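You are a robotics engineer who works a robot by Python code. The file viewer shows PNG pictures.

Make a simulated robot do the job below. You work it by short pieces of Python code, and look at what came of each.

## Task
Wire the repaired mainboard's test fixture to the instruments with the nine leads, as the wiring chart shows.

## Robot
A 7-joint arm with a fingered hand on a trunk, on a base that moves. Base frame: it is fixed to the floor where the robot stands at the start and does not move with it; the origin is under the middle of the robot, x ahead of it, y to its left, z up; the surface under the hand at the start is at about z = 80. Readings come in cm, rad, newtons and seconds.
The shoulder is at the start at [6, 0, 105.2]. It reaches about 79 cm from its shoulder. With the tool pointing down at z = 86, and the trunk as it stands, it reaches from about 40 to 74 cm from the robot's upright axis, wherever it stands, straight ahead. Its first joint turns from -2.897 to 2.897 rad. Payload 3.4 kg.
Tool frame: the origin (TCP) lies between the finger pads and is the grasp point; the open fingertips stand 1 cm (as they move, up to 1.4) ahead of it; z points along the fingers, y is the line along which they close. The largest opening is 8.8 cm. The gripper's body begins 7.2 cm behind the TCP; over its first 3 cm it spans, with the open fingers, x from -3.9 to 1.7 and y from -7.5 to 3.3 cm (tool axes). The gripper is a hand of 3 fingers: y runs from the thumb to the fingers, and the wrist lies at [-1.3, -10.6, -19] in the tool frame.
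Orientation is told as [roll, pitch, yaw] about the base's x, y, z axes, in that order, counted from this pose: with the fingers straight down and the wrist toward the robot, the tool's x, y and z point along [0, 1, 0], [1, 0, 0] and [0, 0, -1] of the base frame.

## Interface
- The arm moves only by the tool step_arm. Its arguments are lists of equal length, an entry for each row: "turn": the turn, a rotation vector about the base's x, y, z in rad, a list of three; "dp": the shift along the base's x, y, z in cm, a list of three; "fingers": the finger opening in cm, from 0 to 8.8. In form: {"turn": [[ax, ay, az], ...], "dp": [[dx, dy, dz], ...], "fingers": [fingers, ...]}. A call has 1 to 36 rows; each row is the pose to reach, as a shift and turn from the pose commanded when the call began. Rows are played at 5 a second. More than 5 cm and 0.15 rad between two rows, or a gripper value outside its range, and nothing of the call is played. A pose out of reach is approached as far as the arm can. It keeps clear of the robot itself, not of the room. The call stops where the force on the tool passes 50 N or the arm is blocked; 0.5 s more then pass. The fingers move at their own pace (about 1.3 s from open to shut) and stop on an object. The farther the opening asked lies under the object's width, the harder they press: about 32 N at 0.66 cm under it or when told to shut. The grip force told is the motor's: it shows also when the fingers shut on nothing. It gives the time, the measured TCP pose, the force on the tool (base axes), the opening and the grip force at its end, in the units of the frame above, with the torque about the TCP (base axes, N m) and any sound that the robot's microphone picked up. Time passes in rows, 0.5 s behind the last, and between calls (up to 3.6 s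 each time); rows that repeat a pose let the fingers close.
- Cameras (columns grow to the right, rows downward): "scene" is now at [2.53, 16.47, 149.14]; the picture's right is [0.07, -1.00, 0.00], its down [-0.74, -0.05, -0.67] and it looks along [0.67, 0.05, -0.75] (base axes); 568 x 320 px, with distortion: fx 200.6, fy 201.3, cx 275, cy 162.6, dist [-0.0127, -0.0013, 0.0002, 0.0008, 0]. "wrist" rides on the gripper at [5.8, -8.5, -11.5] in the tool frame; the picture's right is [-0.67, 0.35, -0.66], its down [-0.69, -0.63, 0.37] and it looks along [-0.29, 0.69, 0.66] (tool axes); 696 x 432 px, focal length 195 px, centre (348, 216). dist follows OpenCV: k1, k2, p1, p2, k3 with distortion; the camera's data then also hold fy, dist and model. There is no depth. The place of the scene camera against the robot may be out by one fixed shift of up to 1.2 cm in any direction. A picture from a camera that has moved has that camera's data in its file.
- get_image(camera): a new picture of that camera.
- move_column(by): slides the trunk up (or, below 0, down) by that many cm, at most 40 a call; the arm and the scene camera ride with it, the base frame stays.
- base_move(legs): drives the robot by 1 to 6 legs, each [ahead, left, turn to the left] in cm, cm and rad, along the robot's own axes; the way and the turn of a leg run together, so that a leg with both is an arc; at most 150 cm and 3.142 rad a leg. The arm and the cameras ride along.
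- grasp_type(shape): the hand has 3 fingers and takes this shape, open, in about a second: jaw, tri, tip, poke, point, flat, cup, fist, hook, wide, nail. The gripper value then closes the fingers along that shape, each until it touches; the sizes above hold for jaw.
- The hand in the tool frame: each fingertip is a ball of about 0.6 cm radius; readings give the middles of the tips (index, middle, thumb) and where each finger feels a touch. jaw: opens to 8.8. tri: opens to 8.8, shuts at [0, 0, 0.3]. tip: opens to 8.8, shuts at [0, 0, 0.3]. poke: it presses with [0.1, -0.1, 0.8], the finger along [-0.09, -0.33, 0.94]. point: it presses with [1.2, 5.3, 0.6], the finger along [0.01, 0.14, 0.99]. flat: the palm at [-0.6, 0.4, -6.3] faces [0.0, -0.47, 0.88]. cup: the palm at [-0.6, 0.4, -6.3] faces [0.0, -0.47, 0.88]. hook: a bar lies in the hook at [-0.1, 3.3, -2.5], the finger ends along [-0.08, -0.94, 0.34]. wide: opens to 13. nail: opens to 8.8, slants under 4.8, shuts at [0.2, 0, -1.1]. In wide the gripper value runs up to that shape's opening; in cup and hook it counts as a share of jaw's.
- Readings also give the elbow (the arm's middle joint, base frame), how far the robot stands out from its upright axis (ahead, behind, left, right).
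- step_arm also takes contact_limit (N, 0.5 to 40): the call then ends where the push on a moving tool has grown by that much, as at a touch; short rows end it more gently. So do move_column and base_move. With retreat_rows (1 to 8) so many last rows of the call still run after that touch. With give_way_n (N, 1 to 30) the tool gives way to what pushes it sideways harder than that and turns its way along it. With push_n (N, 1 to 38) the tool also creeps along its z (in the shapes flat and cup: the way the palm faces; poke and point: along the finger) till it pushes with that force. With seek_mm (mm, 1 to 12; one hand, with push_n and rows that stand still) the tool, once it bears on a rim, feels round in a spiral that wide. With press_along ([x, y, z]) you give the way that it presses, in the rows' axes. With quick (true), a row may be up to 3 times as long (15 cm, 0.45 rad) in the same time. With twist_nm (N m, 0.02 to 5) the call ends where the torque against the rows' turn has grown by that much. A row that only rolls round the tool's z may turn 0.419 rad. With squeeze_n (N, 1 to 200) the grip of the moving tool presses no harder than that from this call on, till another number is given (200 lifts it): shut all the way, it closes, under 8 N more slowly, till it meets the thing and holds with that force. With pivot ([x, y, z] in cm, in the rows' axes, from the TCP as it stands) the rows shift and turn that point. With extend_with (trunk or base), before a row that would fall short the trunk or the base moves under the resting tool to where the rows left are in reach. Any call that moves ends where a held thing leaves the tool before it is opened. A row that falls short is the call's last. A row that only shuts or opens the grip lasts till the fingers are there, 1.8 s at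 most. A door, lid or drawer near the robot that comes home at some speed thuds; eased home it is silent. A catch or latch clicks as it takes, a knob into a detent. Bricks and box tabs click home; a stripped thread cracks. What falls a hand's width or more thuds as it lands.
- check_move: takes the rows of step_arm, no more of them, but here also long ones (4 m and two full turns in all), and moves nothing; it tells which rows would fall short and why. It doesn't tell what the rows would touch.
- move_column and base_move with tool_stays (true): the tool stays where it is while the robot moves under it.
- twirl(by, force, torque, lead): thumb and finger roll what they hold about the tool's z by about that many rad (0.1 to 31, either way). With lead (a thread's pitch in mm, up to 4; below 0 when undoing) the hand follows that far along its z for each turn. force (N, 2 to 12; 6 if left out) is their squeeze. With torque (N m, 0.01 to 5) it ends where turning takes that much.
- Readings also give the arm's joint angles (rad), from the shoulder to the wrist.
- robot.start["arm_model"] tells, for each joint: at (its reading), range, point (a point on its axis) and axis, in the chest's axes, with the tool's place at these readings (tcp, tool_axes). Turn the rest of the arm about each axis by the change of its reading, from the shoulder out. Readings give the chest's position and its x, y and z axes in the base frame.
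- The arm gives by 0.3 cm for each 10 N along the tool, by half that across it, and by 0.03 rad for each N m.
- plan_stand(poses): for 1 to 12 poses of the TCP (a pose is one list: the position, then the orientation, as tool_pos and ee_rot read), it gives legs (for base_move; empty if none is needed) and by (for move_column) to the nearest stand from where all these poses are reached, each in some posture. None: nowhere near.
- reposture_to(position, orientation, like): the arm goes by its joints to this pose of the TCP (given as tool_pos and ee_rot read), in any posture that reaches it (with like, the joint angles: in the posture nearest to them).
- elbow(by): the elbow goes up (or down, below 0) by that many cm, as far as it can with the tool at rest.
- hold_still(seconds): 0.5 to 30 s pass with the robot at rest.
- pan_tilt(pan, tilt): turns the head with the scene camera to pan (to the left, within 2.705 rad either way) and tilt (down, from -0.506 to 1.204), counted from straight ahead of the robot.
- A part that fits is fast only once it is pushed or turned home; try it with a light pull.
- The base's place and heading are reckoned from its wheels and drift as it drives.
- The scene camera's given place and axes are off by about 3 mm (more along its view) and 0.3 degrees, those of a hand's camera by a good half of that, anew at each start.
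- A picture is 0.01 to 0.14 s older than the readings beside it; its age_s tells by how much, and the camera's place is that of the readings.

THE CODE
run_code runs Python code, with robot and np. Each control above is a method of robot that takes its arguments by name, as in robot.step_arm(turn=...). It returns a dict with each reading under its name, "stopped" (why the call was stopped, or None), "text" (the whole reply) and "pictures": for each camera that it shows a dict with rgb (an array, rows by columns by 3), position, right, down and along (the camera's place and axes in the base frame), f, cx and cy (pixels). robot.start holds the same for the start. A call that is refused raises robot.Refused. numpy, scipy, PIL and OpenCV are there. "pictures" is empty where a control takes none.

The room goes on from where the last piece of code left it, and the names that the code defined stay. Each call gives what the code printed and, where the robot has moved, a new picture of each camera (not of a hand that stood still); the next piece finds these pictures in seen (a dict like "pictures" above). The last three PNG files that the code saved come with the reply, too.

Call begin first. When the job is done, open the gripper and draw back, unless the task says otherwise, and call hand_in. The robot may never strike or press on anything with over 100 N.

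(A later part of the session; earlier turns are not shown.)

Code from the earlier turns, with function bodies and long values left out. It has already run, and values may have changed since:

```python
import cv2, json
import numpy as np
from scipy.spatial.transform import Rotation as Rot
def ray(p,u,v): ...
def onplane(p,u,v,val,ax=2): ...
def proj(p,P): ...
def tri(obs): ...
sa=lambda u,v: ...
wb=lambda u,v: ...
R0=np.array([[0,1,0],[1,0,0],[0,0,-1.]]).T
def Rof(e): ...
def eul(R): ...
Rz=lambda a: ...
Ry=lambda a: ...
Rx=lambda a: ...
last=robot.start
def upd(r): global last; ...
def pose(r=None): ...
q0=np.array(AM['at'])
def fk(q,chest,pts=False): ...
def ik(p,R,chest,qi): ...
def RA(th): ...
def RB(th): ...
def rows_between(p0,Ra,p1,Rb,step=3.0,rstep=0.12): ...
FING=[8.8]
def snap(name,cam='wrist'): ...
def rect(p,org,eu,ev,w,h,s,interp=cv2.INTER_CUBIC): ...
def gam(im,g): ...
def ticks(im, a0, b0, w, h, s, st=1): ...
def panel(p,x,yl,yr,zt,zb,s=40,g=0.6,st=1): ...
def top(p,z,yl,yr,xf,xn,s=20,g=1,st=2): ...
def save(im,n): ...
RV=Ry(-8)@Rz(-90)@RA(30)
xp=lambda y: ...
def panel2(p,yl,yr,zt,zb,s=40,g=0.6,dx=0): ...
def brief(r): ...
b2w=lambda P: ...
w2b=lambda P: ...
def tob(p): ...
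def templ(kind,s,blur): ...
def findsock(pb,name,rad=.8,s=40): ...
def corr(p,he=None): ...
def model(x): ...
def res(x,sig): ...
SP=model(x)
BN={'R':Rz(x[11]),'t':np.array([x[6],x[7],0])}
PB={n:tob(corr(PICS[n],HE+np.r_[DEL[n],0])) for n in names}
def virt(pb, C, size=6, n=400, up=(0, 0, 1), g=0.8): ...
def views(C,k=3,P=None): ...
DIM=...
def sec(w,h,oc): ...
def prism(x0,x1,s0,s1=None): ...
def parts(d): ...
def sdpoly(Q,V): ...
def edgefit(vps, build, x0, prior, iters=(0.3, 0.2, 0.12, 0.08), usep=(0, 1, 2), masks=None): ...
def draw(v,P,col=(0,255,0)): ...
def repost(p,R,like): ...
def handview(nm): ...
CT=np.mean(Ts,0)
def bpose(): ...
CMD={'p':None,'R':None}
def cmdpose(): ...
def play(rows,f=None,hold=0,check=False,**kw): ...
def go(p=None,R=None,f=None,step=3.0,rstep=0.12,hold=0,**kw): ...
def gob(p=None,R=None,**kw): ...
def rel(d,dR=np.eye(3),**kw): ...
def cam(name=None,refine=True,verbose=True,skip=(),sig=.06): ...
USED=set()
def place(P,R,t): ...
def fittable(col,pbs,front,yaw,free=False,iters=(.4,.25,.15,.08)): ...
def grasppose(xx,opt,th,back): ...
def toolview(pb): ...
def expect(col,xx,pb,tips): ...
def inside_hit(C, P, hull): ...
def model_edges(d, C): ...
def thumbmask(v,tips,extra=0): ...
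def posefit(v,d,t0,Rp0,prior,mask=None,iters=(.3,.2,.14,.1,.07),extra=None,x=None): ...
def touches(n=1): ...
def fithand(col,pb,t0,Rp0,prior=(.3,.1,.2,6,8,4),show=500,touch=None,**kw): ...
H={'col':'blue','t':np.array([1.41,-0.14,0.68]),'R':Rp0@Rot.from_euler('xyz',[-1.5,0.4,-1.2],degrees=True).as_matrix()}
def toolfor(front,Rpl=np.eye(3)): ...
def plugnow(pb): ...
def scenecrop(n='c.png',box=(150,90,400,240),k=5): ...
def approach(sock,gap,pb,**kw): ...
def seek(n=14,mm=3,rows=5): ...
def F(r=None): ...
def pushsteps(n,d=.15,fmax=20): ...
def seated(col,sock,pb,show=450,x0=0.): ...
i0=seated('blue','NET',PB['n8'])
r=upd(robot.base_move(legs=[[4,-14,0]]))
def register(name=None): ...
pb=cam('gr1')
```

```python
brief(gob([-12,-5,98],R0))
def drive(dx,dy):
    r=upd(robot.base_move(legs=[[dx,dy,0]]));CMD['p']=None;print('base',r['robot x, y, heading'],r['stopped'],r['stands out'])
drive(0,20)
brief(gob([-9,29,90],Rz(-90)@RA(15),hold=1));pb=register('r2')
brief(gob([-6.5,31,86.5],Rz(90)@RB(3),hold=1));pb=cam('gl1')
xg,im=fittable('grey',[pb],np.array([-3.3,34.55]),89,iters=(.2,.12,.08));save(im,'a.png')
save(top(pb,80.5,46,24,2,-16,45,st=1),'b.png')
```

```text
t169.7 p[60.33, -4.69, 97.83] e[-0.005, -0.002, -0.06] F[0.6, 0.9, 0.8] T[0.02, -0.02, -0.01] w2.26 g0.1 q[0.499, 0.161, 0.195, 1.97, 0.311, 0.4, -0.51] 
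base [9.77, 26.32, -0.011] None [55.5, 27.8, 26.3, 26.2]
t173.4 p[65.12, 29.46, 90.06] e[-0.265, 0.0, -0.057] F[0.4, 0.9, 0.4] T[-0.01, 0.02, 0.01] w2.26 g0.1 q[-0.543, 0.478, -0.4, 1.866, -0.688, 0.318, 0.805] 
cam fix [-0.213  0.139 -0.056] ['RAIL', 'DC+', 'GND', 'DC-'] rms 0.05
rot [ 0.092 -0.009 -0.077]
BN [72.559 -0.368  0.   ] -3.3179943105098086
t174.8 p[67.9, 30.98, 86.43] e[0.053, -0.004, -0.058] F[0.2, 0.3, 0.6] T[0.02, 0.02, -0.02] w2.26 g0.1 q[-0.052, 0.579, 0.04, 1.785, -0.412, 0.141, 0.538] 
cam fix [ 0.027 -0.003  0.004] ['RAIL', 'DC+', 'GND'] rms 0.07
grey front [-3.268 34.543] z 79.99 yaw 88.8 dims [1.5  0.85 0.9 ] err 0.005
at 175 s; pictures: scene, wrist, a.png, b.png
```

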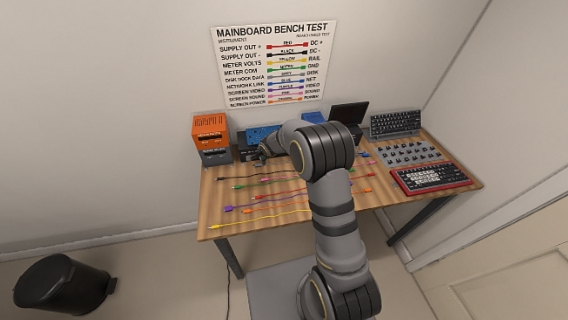

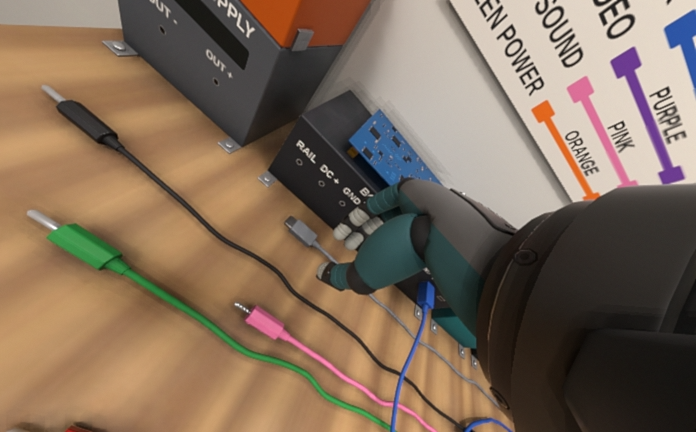

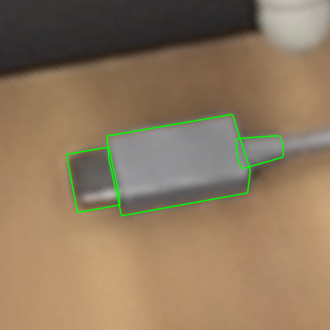

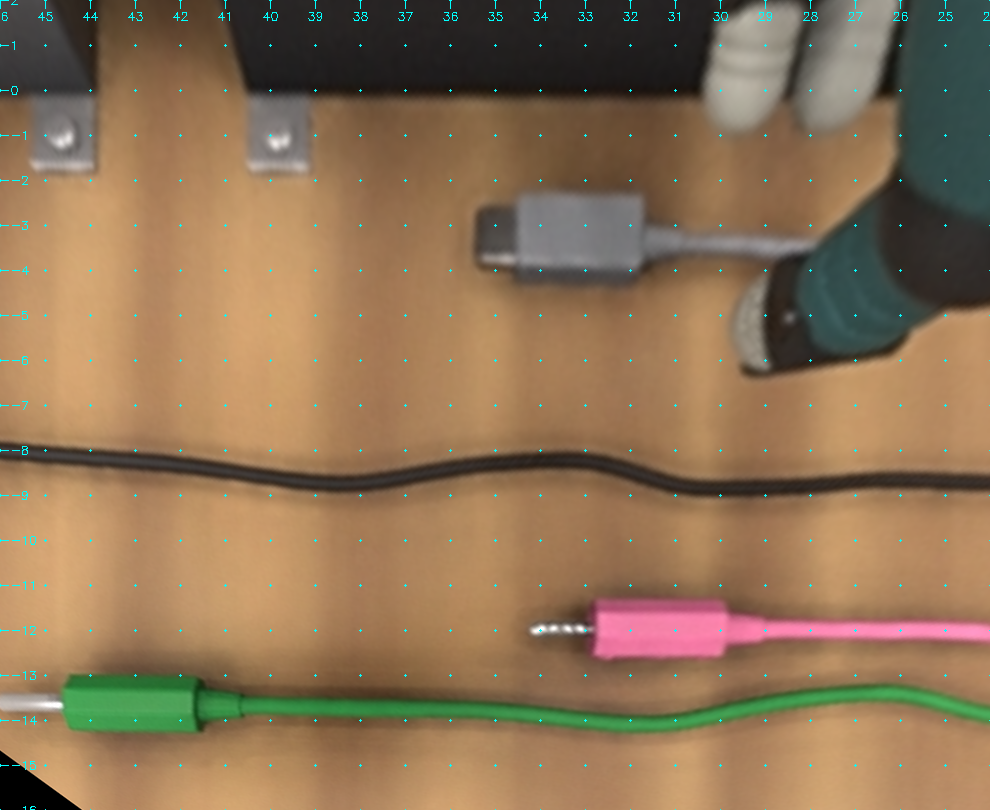

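```python
ZT=80.03
gp,gR=grasppose(xg,'B',0,1.55)
brief(gob([-4.6,gp[1],85],Ry(-9)@gR,f=2.3))
brief(gob([-3.7,gp[1],82.4],Ry(-9)@gR,step=.5,contact_limit=3,hold=1));pb=cam('t');print(pb['tp'])
r=rel([-3.62-pb['tp'][0],0,81.3-pb['tp'][2]],step=.15,contact_limit=2.5);brief(r)
r=rel([-1.2,0,0],Ry(5.5),step=.2,contact_limit=3,hold=1);brief(r);pb=cam('t');print(pb['tp'])
save(virt(pb,pb['tp']+[0,.5,0],8,700)[0],'a.png')
```

```text
t175.8 p[70.03, 32.94, 84.99] e[0.001, -0.154, -0.078] F[-0.7, -0.8, -0.8] T[0.05, -0.03, 0.0] w2.27 g0.0 q[-0.557, 0.712, -0.464, 1.792, -0.342, -0.08, 0.738] 
STOPPED: stopped in row 6: the force on the tool changed by as much as was asked; the commanded pose now lies on the row's line, as far along as the tool got []
t177.5 p[70.43, 32.97, 83.36] e[0.001, -0.156, -0.078] F[-2.1, -0.8, -1.2] T[0.03, -0.05, -0.04] w2.27 g0.0 q[-0.553, 0.773, -0.469, 1.763, -0.321, -0.108, 0.74] STOP: stopped in row 6: the force on the tool changed by as much as was asked; the commanded pose now lies on the row's line, as far along as the tool got
    touch : [None, [-0.92, 4.75, -2.61], None]
    stopped in row 6 : the force on the tool changed by as much as was asked; the commanded pose now lies on the row's line, as far along as the tool got
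cam fix [ 0.083 -0.003 -0.077] ['RAIL', 'DC+', 'DISK', 'SOUND', 'OUT+'] rms 0.08
[-4.047 33.157 83.359]
STOPPED: stopped in row 3: the force on the tool changed by as much as was asked; the commanded pose now lies on the row's line, as far along as the tool got []
t178.6 p[70.41, 32.99, 83.33] e[0.001, -0.161, -0.077] F[-4.1, 2.6, -0.5] T[-0.07, -0.12, -0.02] w2.27 g0.0 q[-0.555, 0.775, -0.471, 1.765, -0.321, -0.112, 0.74] STOP: stopped in row 3: the force on the tool changed by as much as was asked; the commanded pose now lies on the row's line, as far along as the tool got
    touch : [None, [-0.96, 4.71, -2.62], None]
    stopped in row 3 : the force on the tool changed by as much as was asked; the commanded pose now lies on the row's line, as far along as the tool got
t180.2 p[69.24, 32.92, 83.3] e[0.002, -0.064, -0.079] F[0.3, 0.7, 0.2] T[0.04, 0.03, -0.04] w2.29 g0.0 q[-0.412, 0.716, -0.304, 1.745, -0.386, 0.021, 0.705] 
cam fix [ 0.108 -0.046  0.111] ['RAIL', 'DC+', 'OUT+'] rms 0.09
[-5.167 33.128 83.348]
at 180 s; pictures: scene, wrist, a.png
```

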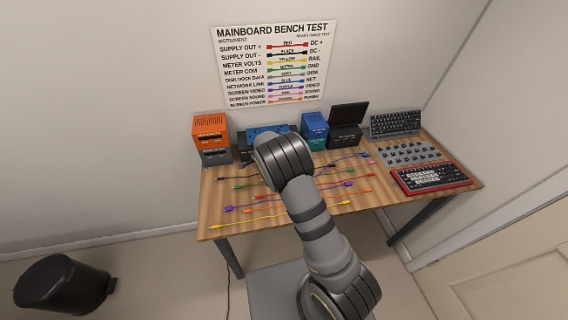

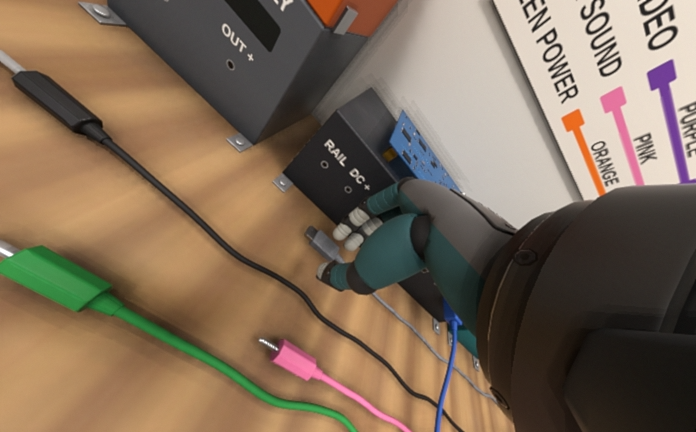

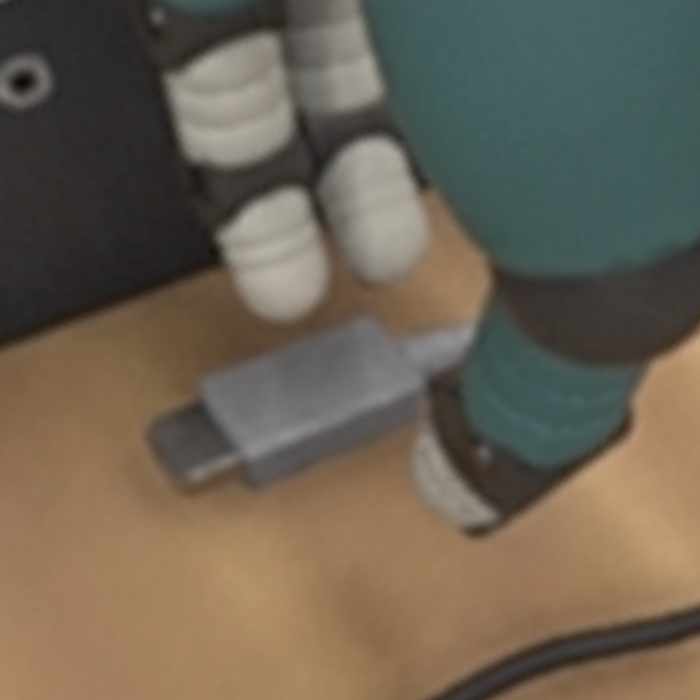

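```python
def shape(s):
    r=upd(robot.grasp_type(shape=s));FING[0]=8.8;return r
brief(gob([-8,32,91],Rz(45)@RA(5)))
brief(gob([-8,33,91],RA(15)))
shape('tip');r=go(f=.5,hold=6);print(r['fingertips'])
brief(gob([-2.5,33.2,85],RA(15),step=1.5,hold=1));pb=cam('t');print(pb['tp'])
r=rel(np.array([-1.7,33.2,82.6])-pb['tp'],step=.5,contact_limit=3);brief(r)
if not r['stopped']:
    r=rel([0,0,-1.5],step=.2,contact_limit=2.5,hold=1);brief(r);pb=cam('t');print(pb['tp'])
    save(virt(pb,pb['tp']+[-1,0,0],8,700)[0],'a.png')
```

```text
t184.8 p[66.37, 31.93, 91.07] e[-0.087, 0.003, 2.3] F[-0.3, -0.4, -0.5] T[0.04, 0.0, -0.02] w2.29 g0.0 q[0.152, 1.466, 1.429, 0.222, -0.82, 1.951, -2.128] 
t186.9 p[66.56, 32.88, 90.95] e[-0.259, 0.003, 1.506] F[-0.7, -0.4, 0.1] T[0.03, 0.03, -0.02] w2.29 g0.1 q[0.881, 1.278, 1.429, 1.496, -0.794, 0.925, -1.211] 
[[0.09, 0.71, 0.24], [-0.68, -0.29, -4.05], [-0.01, -0.88, 0.21]]
t192.9 p[71.99, 32.86, 85.01] e[-0.259, 0.003, 1.508] F[0.1, 0.1, -0.2] T[0.03, 0.03, 0.01] w0.55 g0.0 q[0.661, 1.443, 1.344, 1.136, -0.806, 0.958, -1.377] 
cam fix [-0.052  0.026  0.027] ['DC-', 'VIDEO'] rms 0.06
[-2.463 33.277 84.987]
t194.7 p[72.77, 32.91, 82.7] e[-0.259, 0.003, 1.511] F[-0.4, -0.2, 0.5] T[-0.02, -0.01, 0.01] w0.55 g0.3 q[0.62, 1.496, 1.325, 1.058, -0.806, 0.953, -1.426] 
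t196.7 p[72.65, 32.67, 81.17] e[-0.259, 0.003, 1.509] F[-0.4, -0.6, 0.4] T[0.05, -0.03, -0.01] w0.55 g0.1 q[0.611, 1.522, 1.311, 1.044, -0.808, 0.935, -1.445] 
cam fix [-0.035  0.063  0.036] ['DC-', 'VIDEO'] rms 0.02
[-1.631 33.235 81.271]
at 197 s; pictures: scene, wrist, a.png
```

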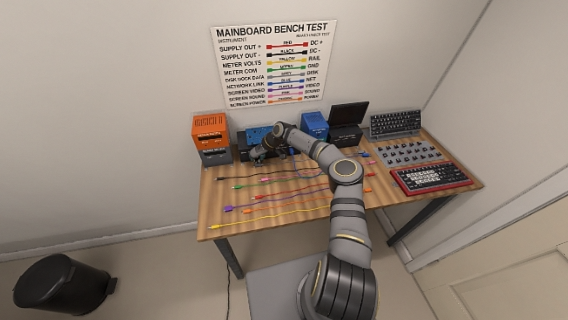

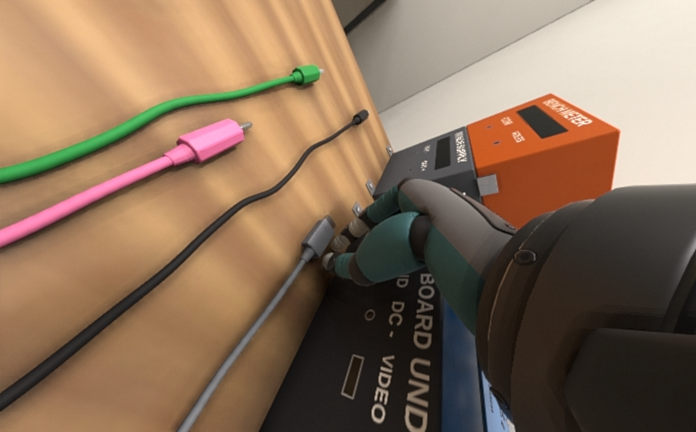

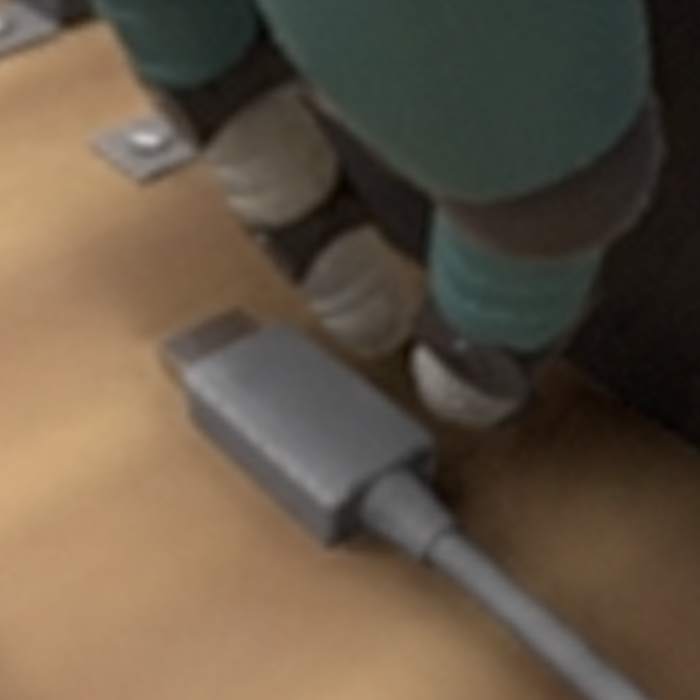

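```python
rel([0,0,-.25],step=.2,contact_limit=2.5)
r=rel([-2.6,0,0],step=.3,contact_limit=4,hold=1);brief(r)
rel([.4,0,0]);brief(rel([0,0,5],step=1.5));brief(gob([-12,32,96],Rz(-30)@RA(5)))
shape('jaw');go(f=2.3,hold=3)
repost(b2w([-10,31,97]),BN['R']@R0,q0);CMD['p']=None
brief(gob([-6.5,31,86.5],Rz(90)@RB(0),hold=1));pb=cam('gl2')
xg,im=fittable('grey',[pb],np.array([-5.5,34.55]),89);save(im,'a.png')
save(top(pb,80.5,46,24,2,-16,45,st=1),'b.png')
```

```text
STOPPED: stopped in row 4: the force on the tool changed by as much as was asked; the commanded pose now lies on the row's line, as far along as the tool got []
t198.8 p[72.15, 32.83, 81.03] e[-0.259, 0.003, 1.511] F[-0.5, -0.7, 2.3] T[-0.03, 0.0, 0.01] w0.34 g0.0 q[0.639, 1.517, 1.319, 1.091, -0.826, 0.925, -1.422] STOP: stopped in row 4: the force on the tool changed by as much as was asked; the commanded pose now lies on the row's line, as far along as the tool got
    touch : [[0.31, 0.99, 1.07], None, None]
    stopped in row 4 : the force on the tool changed by as much as was asked; the commanded pose now lies on the row's line, as far along as the tool got
t201.0 p[72.57, 32.75, 85.91] e[-0.259, 0.003, 1.509] F[-0.5, 0.1, -0.1] T[0.02, 0.01, 0.0] w0.48 g0.0 q[0.634, 1.428, 1.347, 1.082, -0.784, 0.991, -1.389] 
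t202.6 p[62.42, 32.08, 95.82] e[-0.091, 0.004, 0.988] F[0.2, -0.6, -0.8] T[-0.01, 0.0, 0.0] w0.48 g0.0 q[1.063, 0.923, 1.422, 1.773, -0.682, 0.721, -0.586] 
t208.7 p[64.34, 31.06, 97.12] e[0.002, 0.0, -0.057] F[0.1, 0.9, -0.7] T[0.0, 0.01, -0.02] w2.46 g0.1 q[-0.209, 0.251, -0.094, 1.871, -0.211, 0.389, 0.346] 
t210.1 p[68.04, 31.23, 86.47] e[0.002, 0.001, -0.056] F[-0.1, -0.4, 0.7] T[-0.03, -0.02, 0.0] w2.46 g0.1 q[-0.225, 0.59, -0.134, 1.765, -0.23, 0.159, 0.403] 
cam fix [0.015 0.049 0.063] ['RAIL', 'DC+', 'GND'] rms 0.06
grey front [-5.527 34.627] z 80.03 yaw 90.1 dims [1.5  0.85 0.9 ] err 0.006
at 210 s; pictures: scene, wrist, a.png, b.png
```

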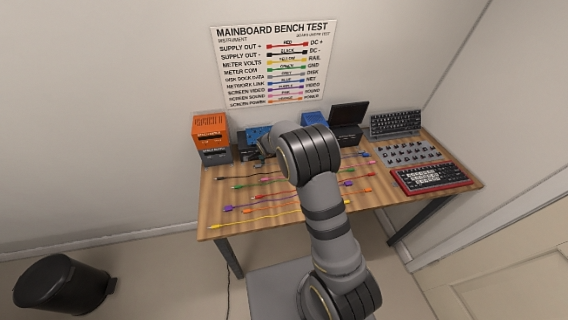

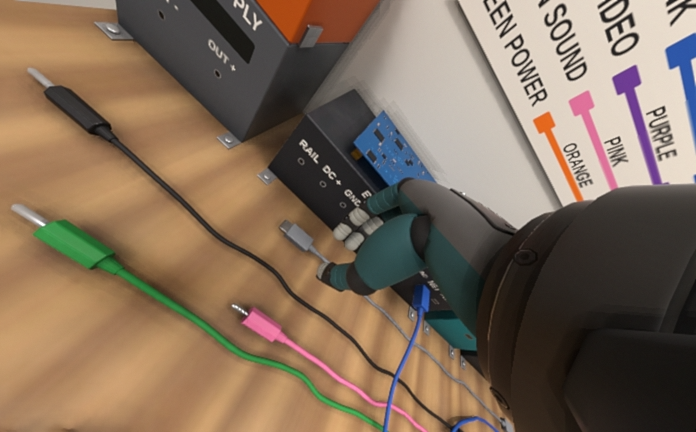

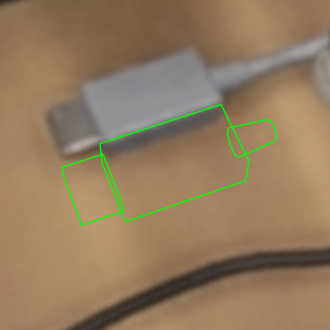

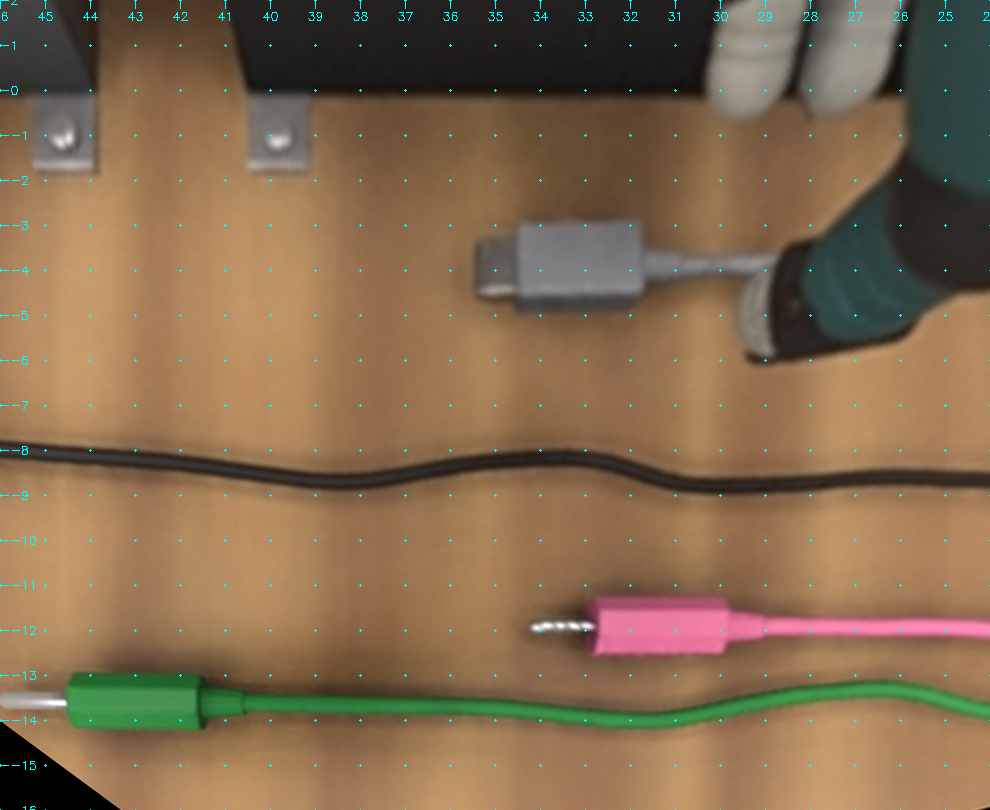

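```python
xg,im=fittable('grey',[pb],np.array([-3.9,34.5]),90,iters=(.2,.12,.08))
gp,gR=grasppose(xg,'B',0,1.55)
brief(gob([-4.9,gp[1],84.5],Ry(-12)@gR,f=2.05,hold=3));pb=cam('t');print(pb['tp'],last['fingertips'])
r=rel(np.array([-4.17,gp[1],82.6])-pb['tp'],step=.3,contact_limit=3,hold=1);brief(r)
if not r['stopped']:
    r=rel([0,0,-1.1],step=.15,contact_limit=2.5,hold=1);brief(r)
pb=cam('t');print(pb['tp'])
save(np.hstack([virt(pb,pb['tp']+[0,.5,0],8,660)[0],cv2.resize(im,(660,660))]),'a.png')
```

```text
grey front [-3.863 34.529] z 79.85 yaw 91.5 dims [1.5  0.85 0.9 ] err 0.005
t211.3 p[69.77, 33.04, 84.49] e[-0.01, -0.211, -0.029] F[0.0, -1.1, -0.9] T[0.02, 0.01, 0.01] w1.92 g0.1 q[-0.564, 0.712, -0.468, 1.843, -0.152, -0.187, 0.513] 
    mean force : [0.43, -0.56, 0.43]
cam fix [ 0.154 -0.009  0.078] ['RAIL', 'DC+', 'SOUND', 'OUT+'] rms 0.09
[-4.726 33.255 84.481] [[0.47, 1.63, 0.25], [-0.93, 1.56, 0.4], [-0.01, -1.64, 0.21]]
t213.4 p[70.19, 32.72, 82.59] e[-0.01, -0.211, -0.029] F[-0.1, -0.2, -0.5] T[0.03, 0.0, -0.02] w1.92 g0.1 q[-0.539, 0.777, -0.454, 1.815, -0.145, -0.223, 0.517] 
t215.4 p[70.12, 32.72, 81.43] e[-0.01, -0.211, -0.029] F[-0.1, 0.1, -0.1] T[0.03, -0.02, -0.01] w1.92 g0.1 q[-0.541, 0.81, -0.454, 1.806, -0.131, -0.244, 0.518] 
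cam fix [0.08  0.061 0.074] ['RAIL', 'DC+', 'OUT+'] rms 0.05
[-4.311 32.938 81.451]
at 215 s; pictures: scene, wrist, a.png
```

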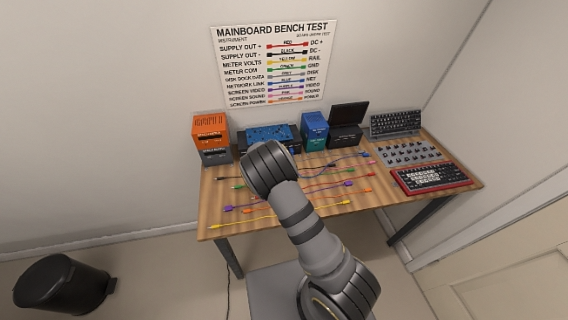

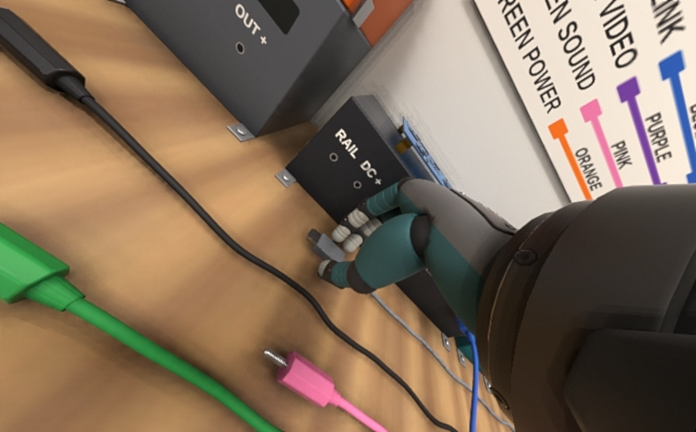

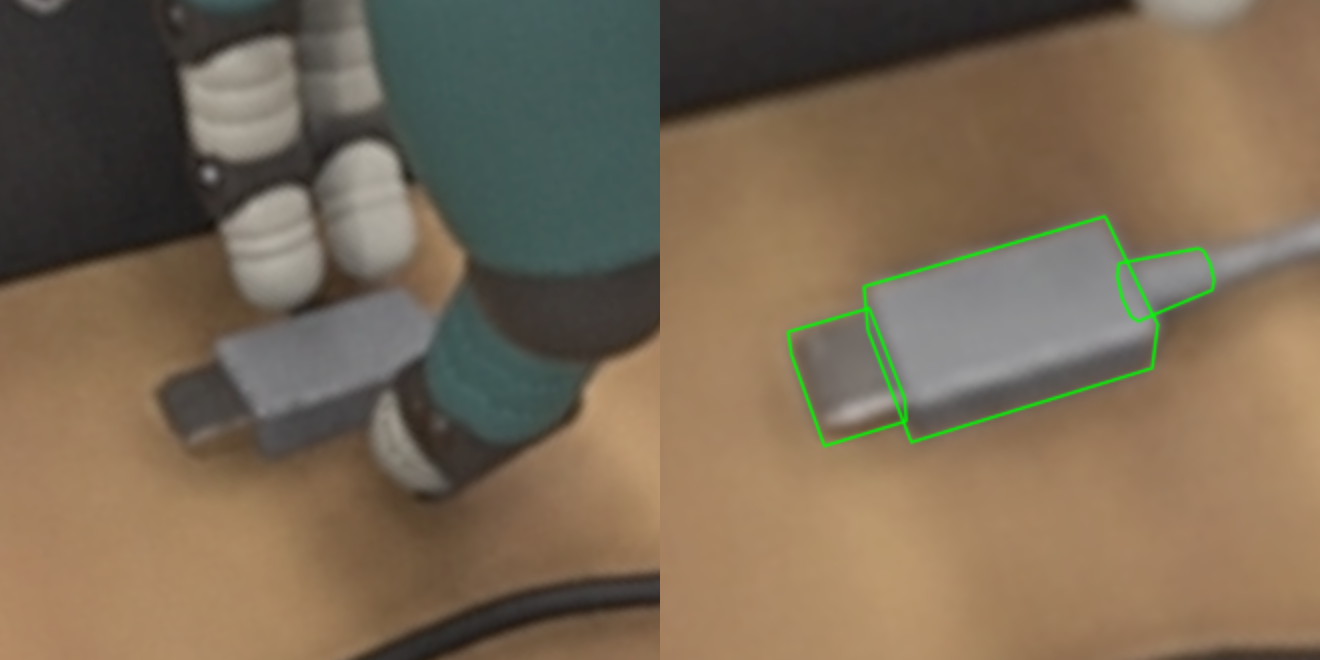

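```python
def ontable(col,pb,front,yaw,iters=(.3,.2,.14,.1,.07),mask=False,show=440):
    d=DIM[col];t0=np.r_[front[:2],ZT+d['h']/2];v=virt(pb,t0-Rz(yaw)@[1,0,0],6.5,show,g=.8)[1];m=None
    if mask:
        tv=dict(v);tv['position']=CT
        for k in('right','down','along'):tv[k]=pb['tR'].T@v[k]
        m=thumbmask(tv,pb['tips'])
    x,R,t,im,er=posefit(v,d,t0,Rz(yaw),(1,1,.004,.2,.2,15),m,iters=iters)
    xx=np.r_[t[:2],ZT,np.degrees(np.arctan2(R[1,0],R[0,0]))];print(col,'on table',xx.round(2),'err',round(er,3));return xx,im
r=rel([-.35,0,-.1],Ry(4),step=.2,contact_limit=3);brief(r)
r=rel([-.55,0,-.05],Ry(5),step=.2,contact_limit=3);brief(r)
r=rel([0,0,-.5],step=.1,contact_limit=2.5,hold=1);brief(r)
pb=cam('t2');print(pb['tp'])
xg,im=ontable('grey',pb,np.array([-4.8,34.5]),91,mask=True);save(im,'a.png')
```

```text
t217.3 p[69.77, 32.66, 81.3] e[-0.005, -0.143, -0.03] F[0.1, -0.3, 0.1] T[-0.01, 0.0, -0.01] w1.96 g0.1 q[-0.459, 0.784, -0.37, 1.777, -0.199, -0.152, 0.525] 
t218.5 p[69.2, 32.61, 81.28] e[-0.004, -0.058, -0.032] F[-0.5, 0.2, 0.4] T[-0.05, -0.02, -0.02] w2.0 g0.1 q[-0.351, 0.761, -0.251, 1.733, -0.258, -0.026, 0.513] 
STOPPED: stopped in row 5: the force on the tool changed by as much as was asked; the commanded pose now lies on the row's line, as far along as the tool got []
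t220.0 p[69.24, 32.77, 81.13] e[-0.004, -0.058, -0.032] F[0.6, 0.2, 0.4] T[0.01, 0.01, -0.01] w2.05 g0.1 q[-0.354, 0.764, -0.253, 1.731, -0.257, -0.024, 0.513] STOP: stopped in row 5: the force on the tool changed by as much as was asked; the commanded pose now lies on the row's line, as far along as the tool got
    touch : [None, None, [0.29, -1.86, 1.02]]
    stopped in row 5 : the force on the tool changed by as much as was asked; the commanded pose now lies on the row's line, as far along as the tool got
cam fix [-0.006 -0.026 -0.017] ['RAIL', 'DC+', 'OUT+'] rms 0.07
[-5.182 32.904 81.079]
grey on table [-5.12 34.51 80.03 92.  ] err 0.065
at 220 s; pictures: scene, wrist, a.png
```

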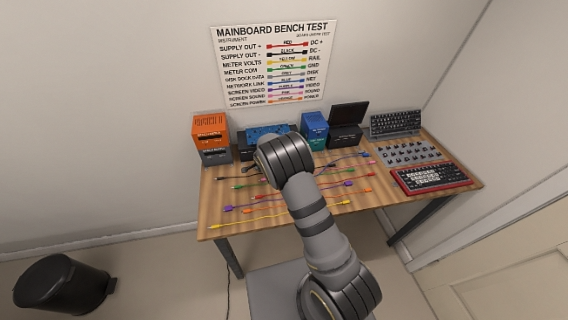

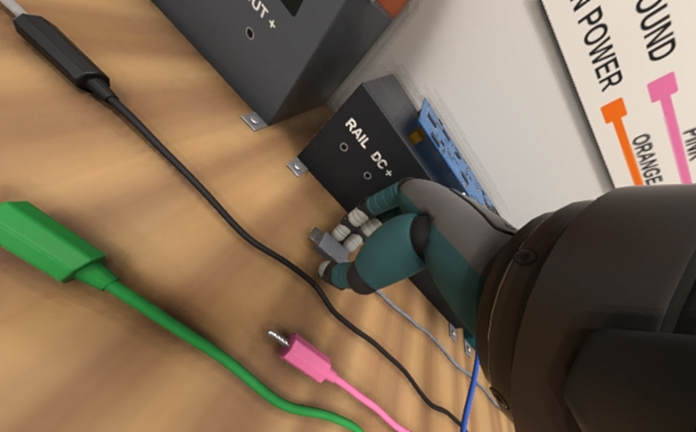

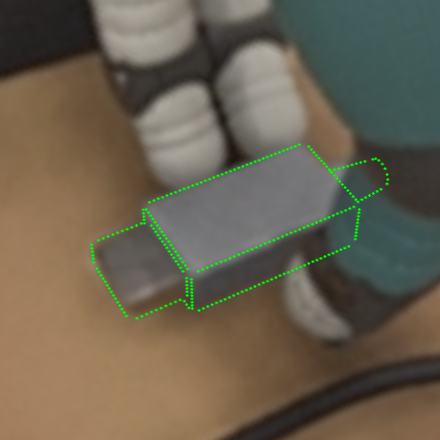

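```python
def meantouch(n=6):
    T=[]
    for i in range(n):
        r=upd(robot.hold_still(seconds=.5));t=r.get('touch')
        if t and all(a is not None for a in t):T.append(t)
    return np.mean(T,0) if T else None
def closeon(col,xx,pbt,sq=30,lift=2.0,dz=0.0):
    r=rel([0,0,dz],f=0,hold=6,squeeze_n=sq);brief(r)
    r=rel([0,0,lift],step=.5,hold=1);brief(r)
    tc=meantouch();print('touch',tc);pb=cam('g1',verbose=False)
    t0=pbt['tR'].T@(np.r_[xx[:2],ZT+DIM[col]['h']/2]-pbt['tp']);Rp0=pbt['tR'].T@Rz(xx[3])
    if tc is not None:
        ym=((tc[0,1]+tc[1,1])/2+tc[2,1])/2;t0[1]=ym+.03+Rp0[1,0]*abs(t0[0])
    print('expected front',t0.round(2))
    H.update(col=col,t=t0,R=Rp0,t0=t0.copy(),R0=Rp0.copy())
    t,Rp,im=fithand(col,pb,t0,Rp0,prior=(.3,.015,.2,3,4,2));return t,Rp,im
t,Rp,im=closeon('grey',xg,PB['t2'],dz=-.05);save(im,'a.png')
```

```text
t221.7 p[69.16, 32.63, 81.06] e[-0.004, -0.058, -0.032] F[-0.3, -0.9, 1.3] T[-0.03, 0.0, -0.03] w1.03 g30.3 q[-0.356, 0.764, -0.255, 1.735, -0.257, -0.03, 0.513] 
    mean force : [0.14, 0.18, 0.94]
    touch : [[0.37, 0.76, 0.26], [-0.77, 0.68, 0.29], [-0.02, -0.92, 0.27]]
t223.0 p[69.28, 32.8, 83.05] e[-0.003, -0.052, -0.03] F[0.1, 0.4, 0.0] T[0.03, -0.03, -0.03] w1.01 g29.9 q[-0.326, 0.707, -0.222, 1.738, -0.269, 0.028, 0.497] 
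    touch : [[0.41, 0.73, 0.27], [-0.78, 0.8, 0.32], [-0.05, -0.9, 0.25]]
touch [[ 0.463  0.71   0.287]
 [-0.783  0.643  0.278]
 [ 0.135 -0.895  0.212]]
expected front [ 1.61 -0.09  0.62]
in hand: shift [-0.07  0.   -0.05] roll,pitch,yaw [-1.7 -1.7 -0.9] front [ 1.53 -0.09  0.67] err 0.049
at 226 s; pictures: scene, wrist, a.png
```

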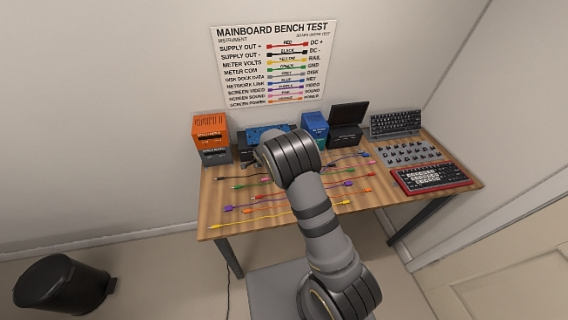

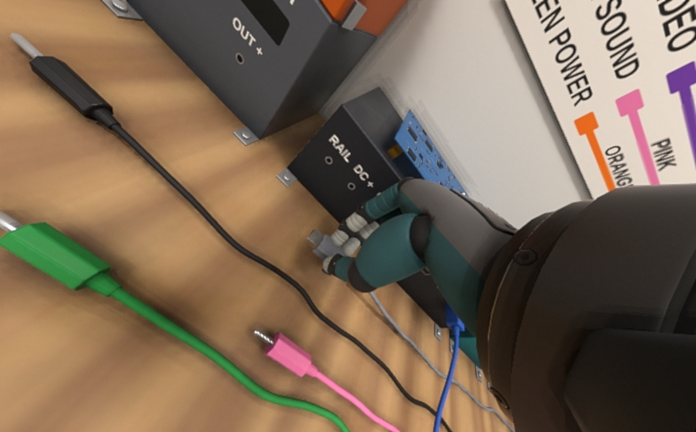

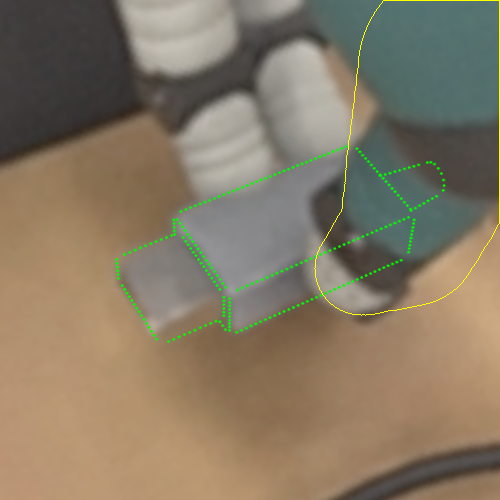

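```python
H['t']=np.array([1.56,-0.10,0.65]);H['R']=H['R0']@Rot.from_euler('xyz',[0,-.8,-.4],degrees=True).as_matrix()
brief(gob(*toolfor([-7.5,33,85],Rz(70)),step=1.2,rstep=.08))
brief(gob(*toolfor([-8,27,85],Rz(30)),step=1.2,rstep=.08))
brief(gob(*toolfor(SP['DISK']+[-8,0,0]),step=1.2,rstep=.08,hold=2))
pb=cam('d1');print(plugnow(pb),SP['DISK'])
_,_,im=fithand('grey',pb,H['t'],H['R'],prior=(.3,.015,.2,3,4,2));save(im,'a.png');scenecrop()
```

```text
t227.7 p[66.48, 31.46, 85.73] e[-0.021, -0.057, -0.407] F[-0.4, 0.1, 0.8] T[-0.01, -0.04, 0.01] w0.81 g29.8 q[-0.845, 0.731, -0.74, 1.824, -0.079, 0.204, 0.845] 
    touch : [[0.46, 0.69, 0.3], [-1.02, 0.73, 0.32], [-0.02, -0.9, 0.26]]
t230.1 p[64.67, 26.15, 85.65] e[-0.018, -0.054, -1.111] F[0.0, 0.5, 0.2] T[0.01, -0.04, -0.02] w0.82 g30.0 q[-0.951, 0.977, -0.977, 1.651, 0.105, 0.681, 1.326] 
    touch : [[0.51, 0.73, 0.26], [-1.09, 0.66, 0.27], [0.02, -0.89, 0.29]]
t232.2 p[64.29, 23.36, 85.16] e[-0.021, -0.055, -1.63] F[0.2, 0.5, 0.0] T[-0.02, 0.02, 0.0] w0.8 g29.9 q[-0.794, 1.15, -1.0, 1.347, 0.216, 1.122, 1.642] 
    mean force : [-0.42, 0.43, -0.24]
    touch : [[0.47, 0.66, 0.31], [-1.07, 0.68, 0.38], [-0.09, -0.94, 0.23]]
(array([-8.08 , 23.396, 84.52 ]), array([ 0.17 ,  0.024, -0.026])) [ 0.    23.4   84.551]
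in hand: shift [-0.1  -0.   -0.04] roll,pitch,yaw [ 4.   2.  -1.7] front [ 1.46 -0.1   0.69] err 0.074
at 232 s; pictures: scene, wrist, a.png, c.png
```

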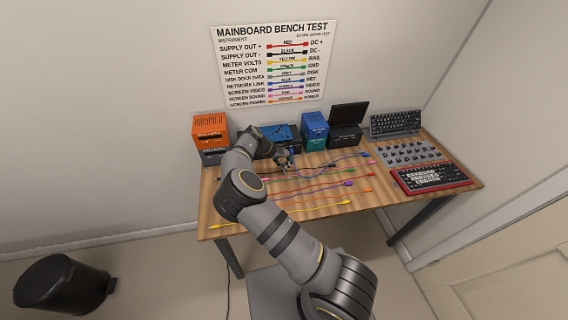

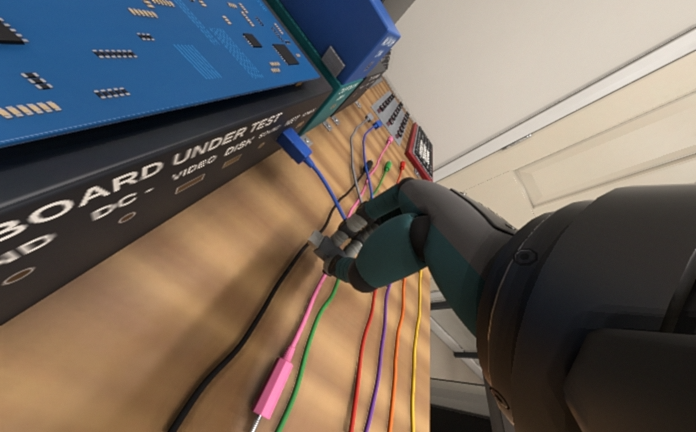

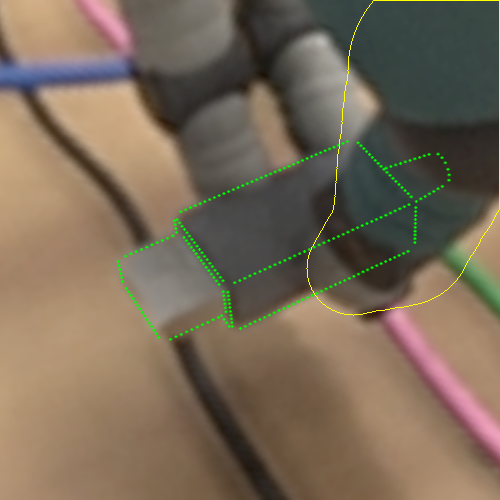

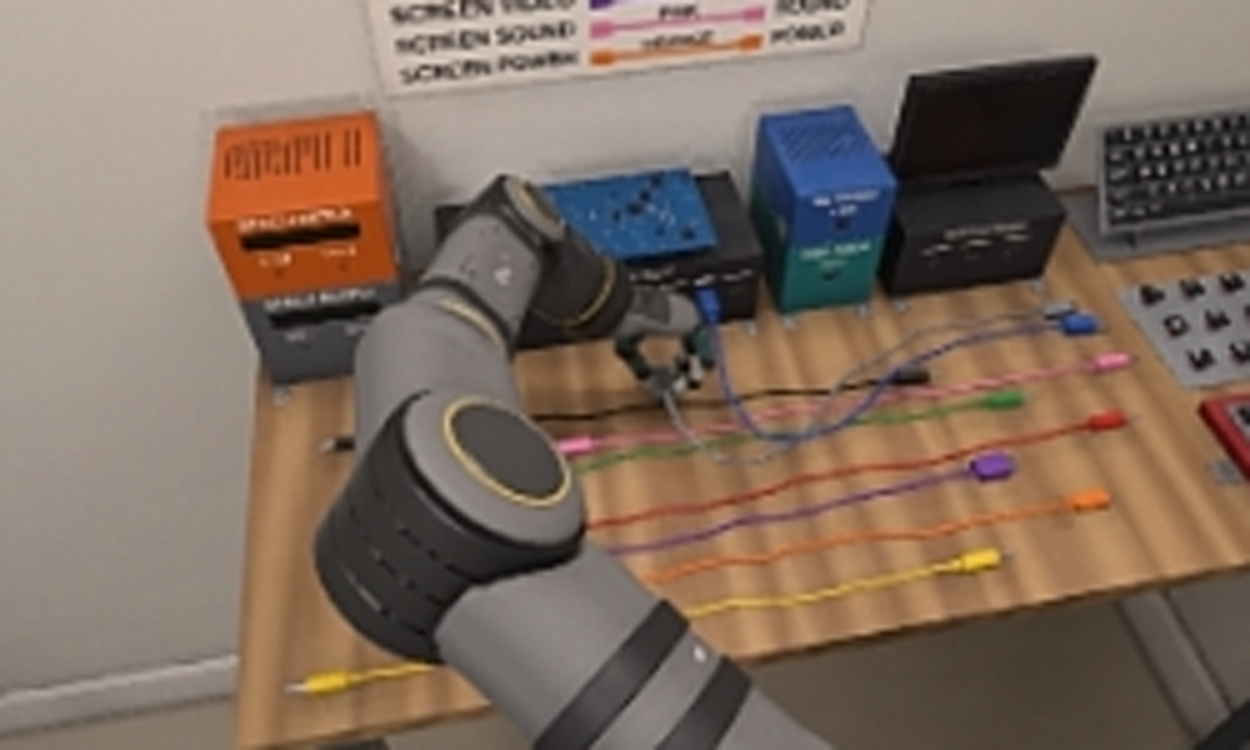

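```python
H['t']=np.array([1.48,-0.10,0.68]);H['R']=H['R0']@Rot.from_euler('xyz',[2.5,0.5,-1],degrees=True).as_matrix()
brief(gob(*toolfor(SP['DISK']+[-11.5,0,0]),step=1.2,hold=2));pb=cam('d2');print(plugnow(pb))
def touchin(sock,pb,lim=5):
    r=approach(sock,1.2,pb,step=1.2,contact_limit=6);brief(r)
    if r['stopped']:return
    p1=cam('a1',verbose=False);print('before',plugnow(p1));im=fithand(H['col'],p1,H['t'],H['R'],prior=(.3,.015,.2,3,4,2))[2]
    r=rel([1.2+DIM[H['col']]['nl'],0,0],step=.12,contact_limit=lim);brief(r)
    p2=cam('a2',verbose=False);print('at touch',plugnow(p2),'F',F())
    save(np.hstack([im,virt(p2,p2['tp']+[1,0,0],7,500,up=(1,0,0),g=.6)[0]]),'a.png')
touchin('DISK',pb)
```

```text
t233.2 p[60.86, 23.62, 85.19] e[0.001, -0.096, -1.621] F[-0.4, 0.3, -0.2] T[0.01, 0.01, 0.01] w0.8 g29.9 q[-0.944, 1.094, -1.042, 1.573, 0.185, 1.019, 1.682] 
    mean force : [-0.85, -0.16, -0.06]
    touch : [[0.5, 0.7, 0.29], [-1.1, 0.78, 0.3], [-0.14, -0.94, 0.11]]
cam fix [ 0.168 -0.109 -0.006] ['DC-', 'VIDEO', 'DISK', 'SOUND'] rms 0.03
(array([-11.621,  23.225,  84.432]), array([ 0.394, -0.023, -0.007]))
move [9.521 0.175 0.119]
t237.6 p[70.34, 23.23, 85.19] e[-0.001, -0.097, -1.621] F[0.3, 0.3, 0.0] T[0.03, 0.0, 0.04] w0.85 g30.2 q[-0.572, 1.323, -0.97, 0.878, 0.208, 1.307, 1.681] 
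    touch : [[0.53, 0.57, 0.27], [-1.08, 0.55, 0.24], [-0.1, -0.98, 0.24]]
before (array([-2.211, 23.543, 84.563]), array([ 0.217,  0.182, -0.207]))
in hand: shift [ 0.01 -0.   -0.07] roll,pitch,yaw [ 1.3  1.  -1.9] front [ 1.49 -0.11  0.75] err 0.057
STOPPED: stopped in row 13: the force on the tool changed by as much as was asked; the commanded pose now lies on the row's line, as far along as the tool got []
t240.7 p[71.53, 23.15, 85.23] e[-0.001, -0.096, -1.621] F[-1.5, -0.4, -0.6] T[-0.01, 0.07, -0.04] w0.85 g29.9 q[-0.501, 1.37, -0.962, 0.731, 0.209, 1.368, 1.689] STOP: stopped in row 13: the force on the tool changed by as much as was asked; the commanded pose now lies on the row's line, as far along as the tool got
    touch : [[0.49, 0.62, 0.23], [-1.01, 0.67, 0.2], [-0.11, -0.99, 0.28]]
    stopped in row 13 : the force on the tool changed by as much as was asked; the commanded pose now lies on the row's line, as far along as the tool got
at touch (array([-1.064, 23.578, 84.519]), array([ 0.385,  0.105, -0.273])) F [-1.5 -0.5 -0.6]
at 241 s; pictures: scene, wrist, a.png
```

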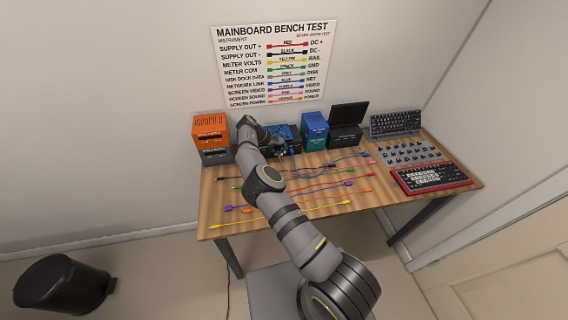

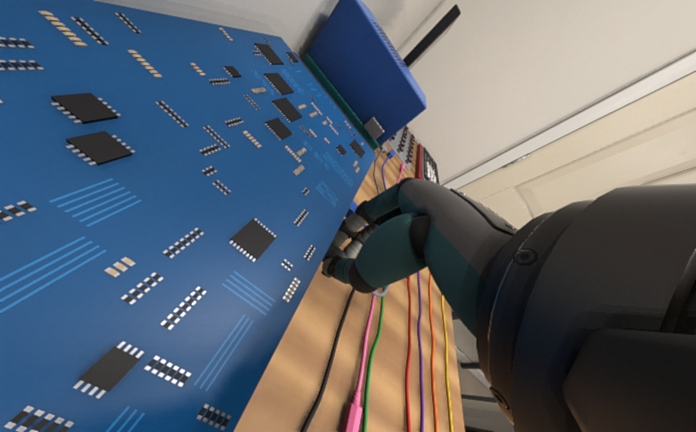

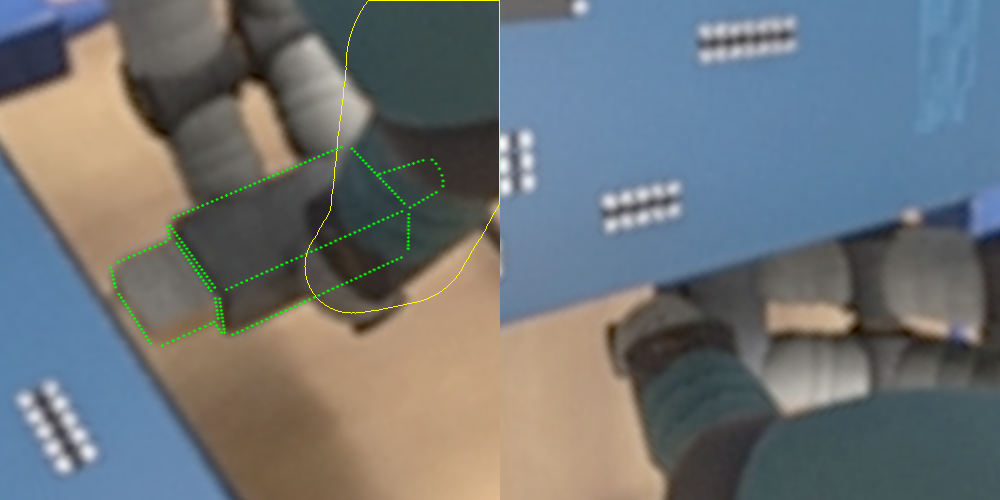

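```python
r=seek(13,3);pb=cam('d3',verbose=False);print(plugnow(pb))
save(virt(pb,pb['tp']+[1,0,0],8,700,up=(1,0,0),g=.6)[0],'a.png');scenecrop()
```

```text
STOPPED: stopped in row 5: it sank and bears again, or is held from two sides; the commanded pose is now the measured one ['row 5 (row 5: the arm is stretched; short by 0.0 cm and 0.0 rad)']
t251.5 p[72.61, 22.83, 85.18] e[0.0, -0.129, -1.655] F[-8.9, 0.6, 1.1] T[0.04, -0.12, -0.08] w0.84 g29.8 q[-0.318, 1.511, -0.951, 0.321, 0.195, 1.573, 1.756] STOP: stopped in row 5: it sank and bears again, or is held from two sides; the commanded pose is now the measured one
    mean force : [-6.86, -0.2, 0.34]
    touch : [[0.51, 0.63, 0.21], [-1.1, 0.73, 0.21], [-0.2, -1.03, 0.19]]
    out of reach, approached as far as the arm can : row 5 (row 5: the arm is stretched; short by 0.0 cm and 0.0 rad)
    the tool went since the first touch : [1.05, -0.41, -0.11]
    stopped in row 5 : it sank and bears again, or is held from two sides; the commanded pose is now the measured one
went [ 1.097 -0.257 -0.05 ] F [-8.92   0.084  1.1  ]
(array([ 0.165, 23.106, 84.342]), array([-1.423,  0.164, -2.109]))
at 251 s; pictures: scene, wrist, a.png, c.png
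```

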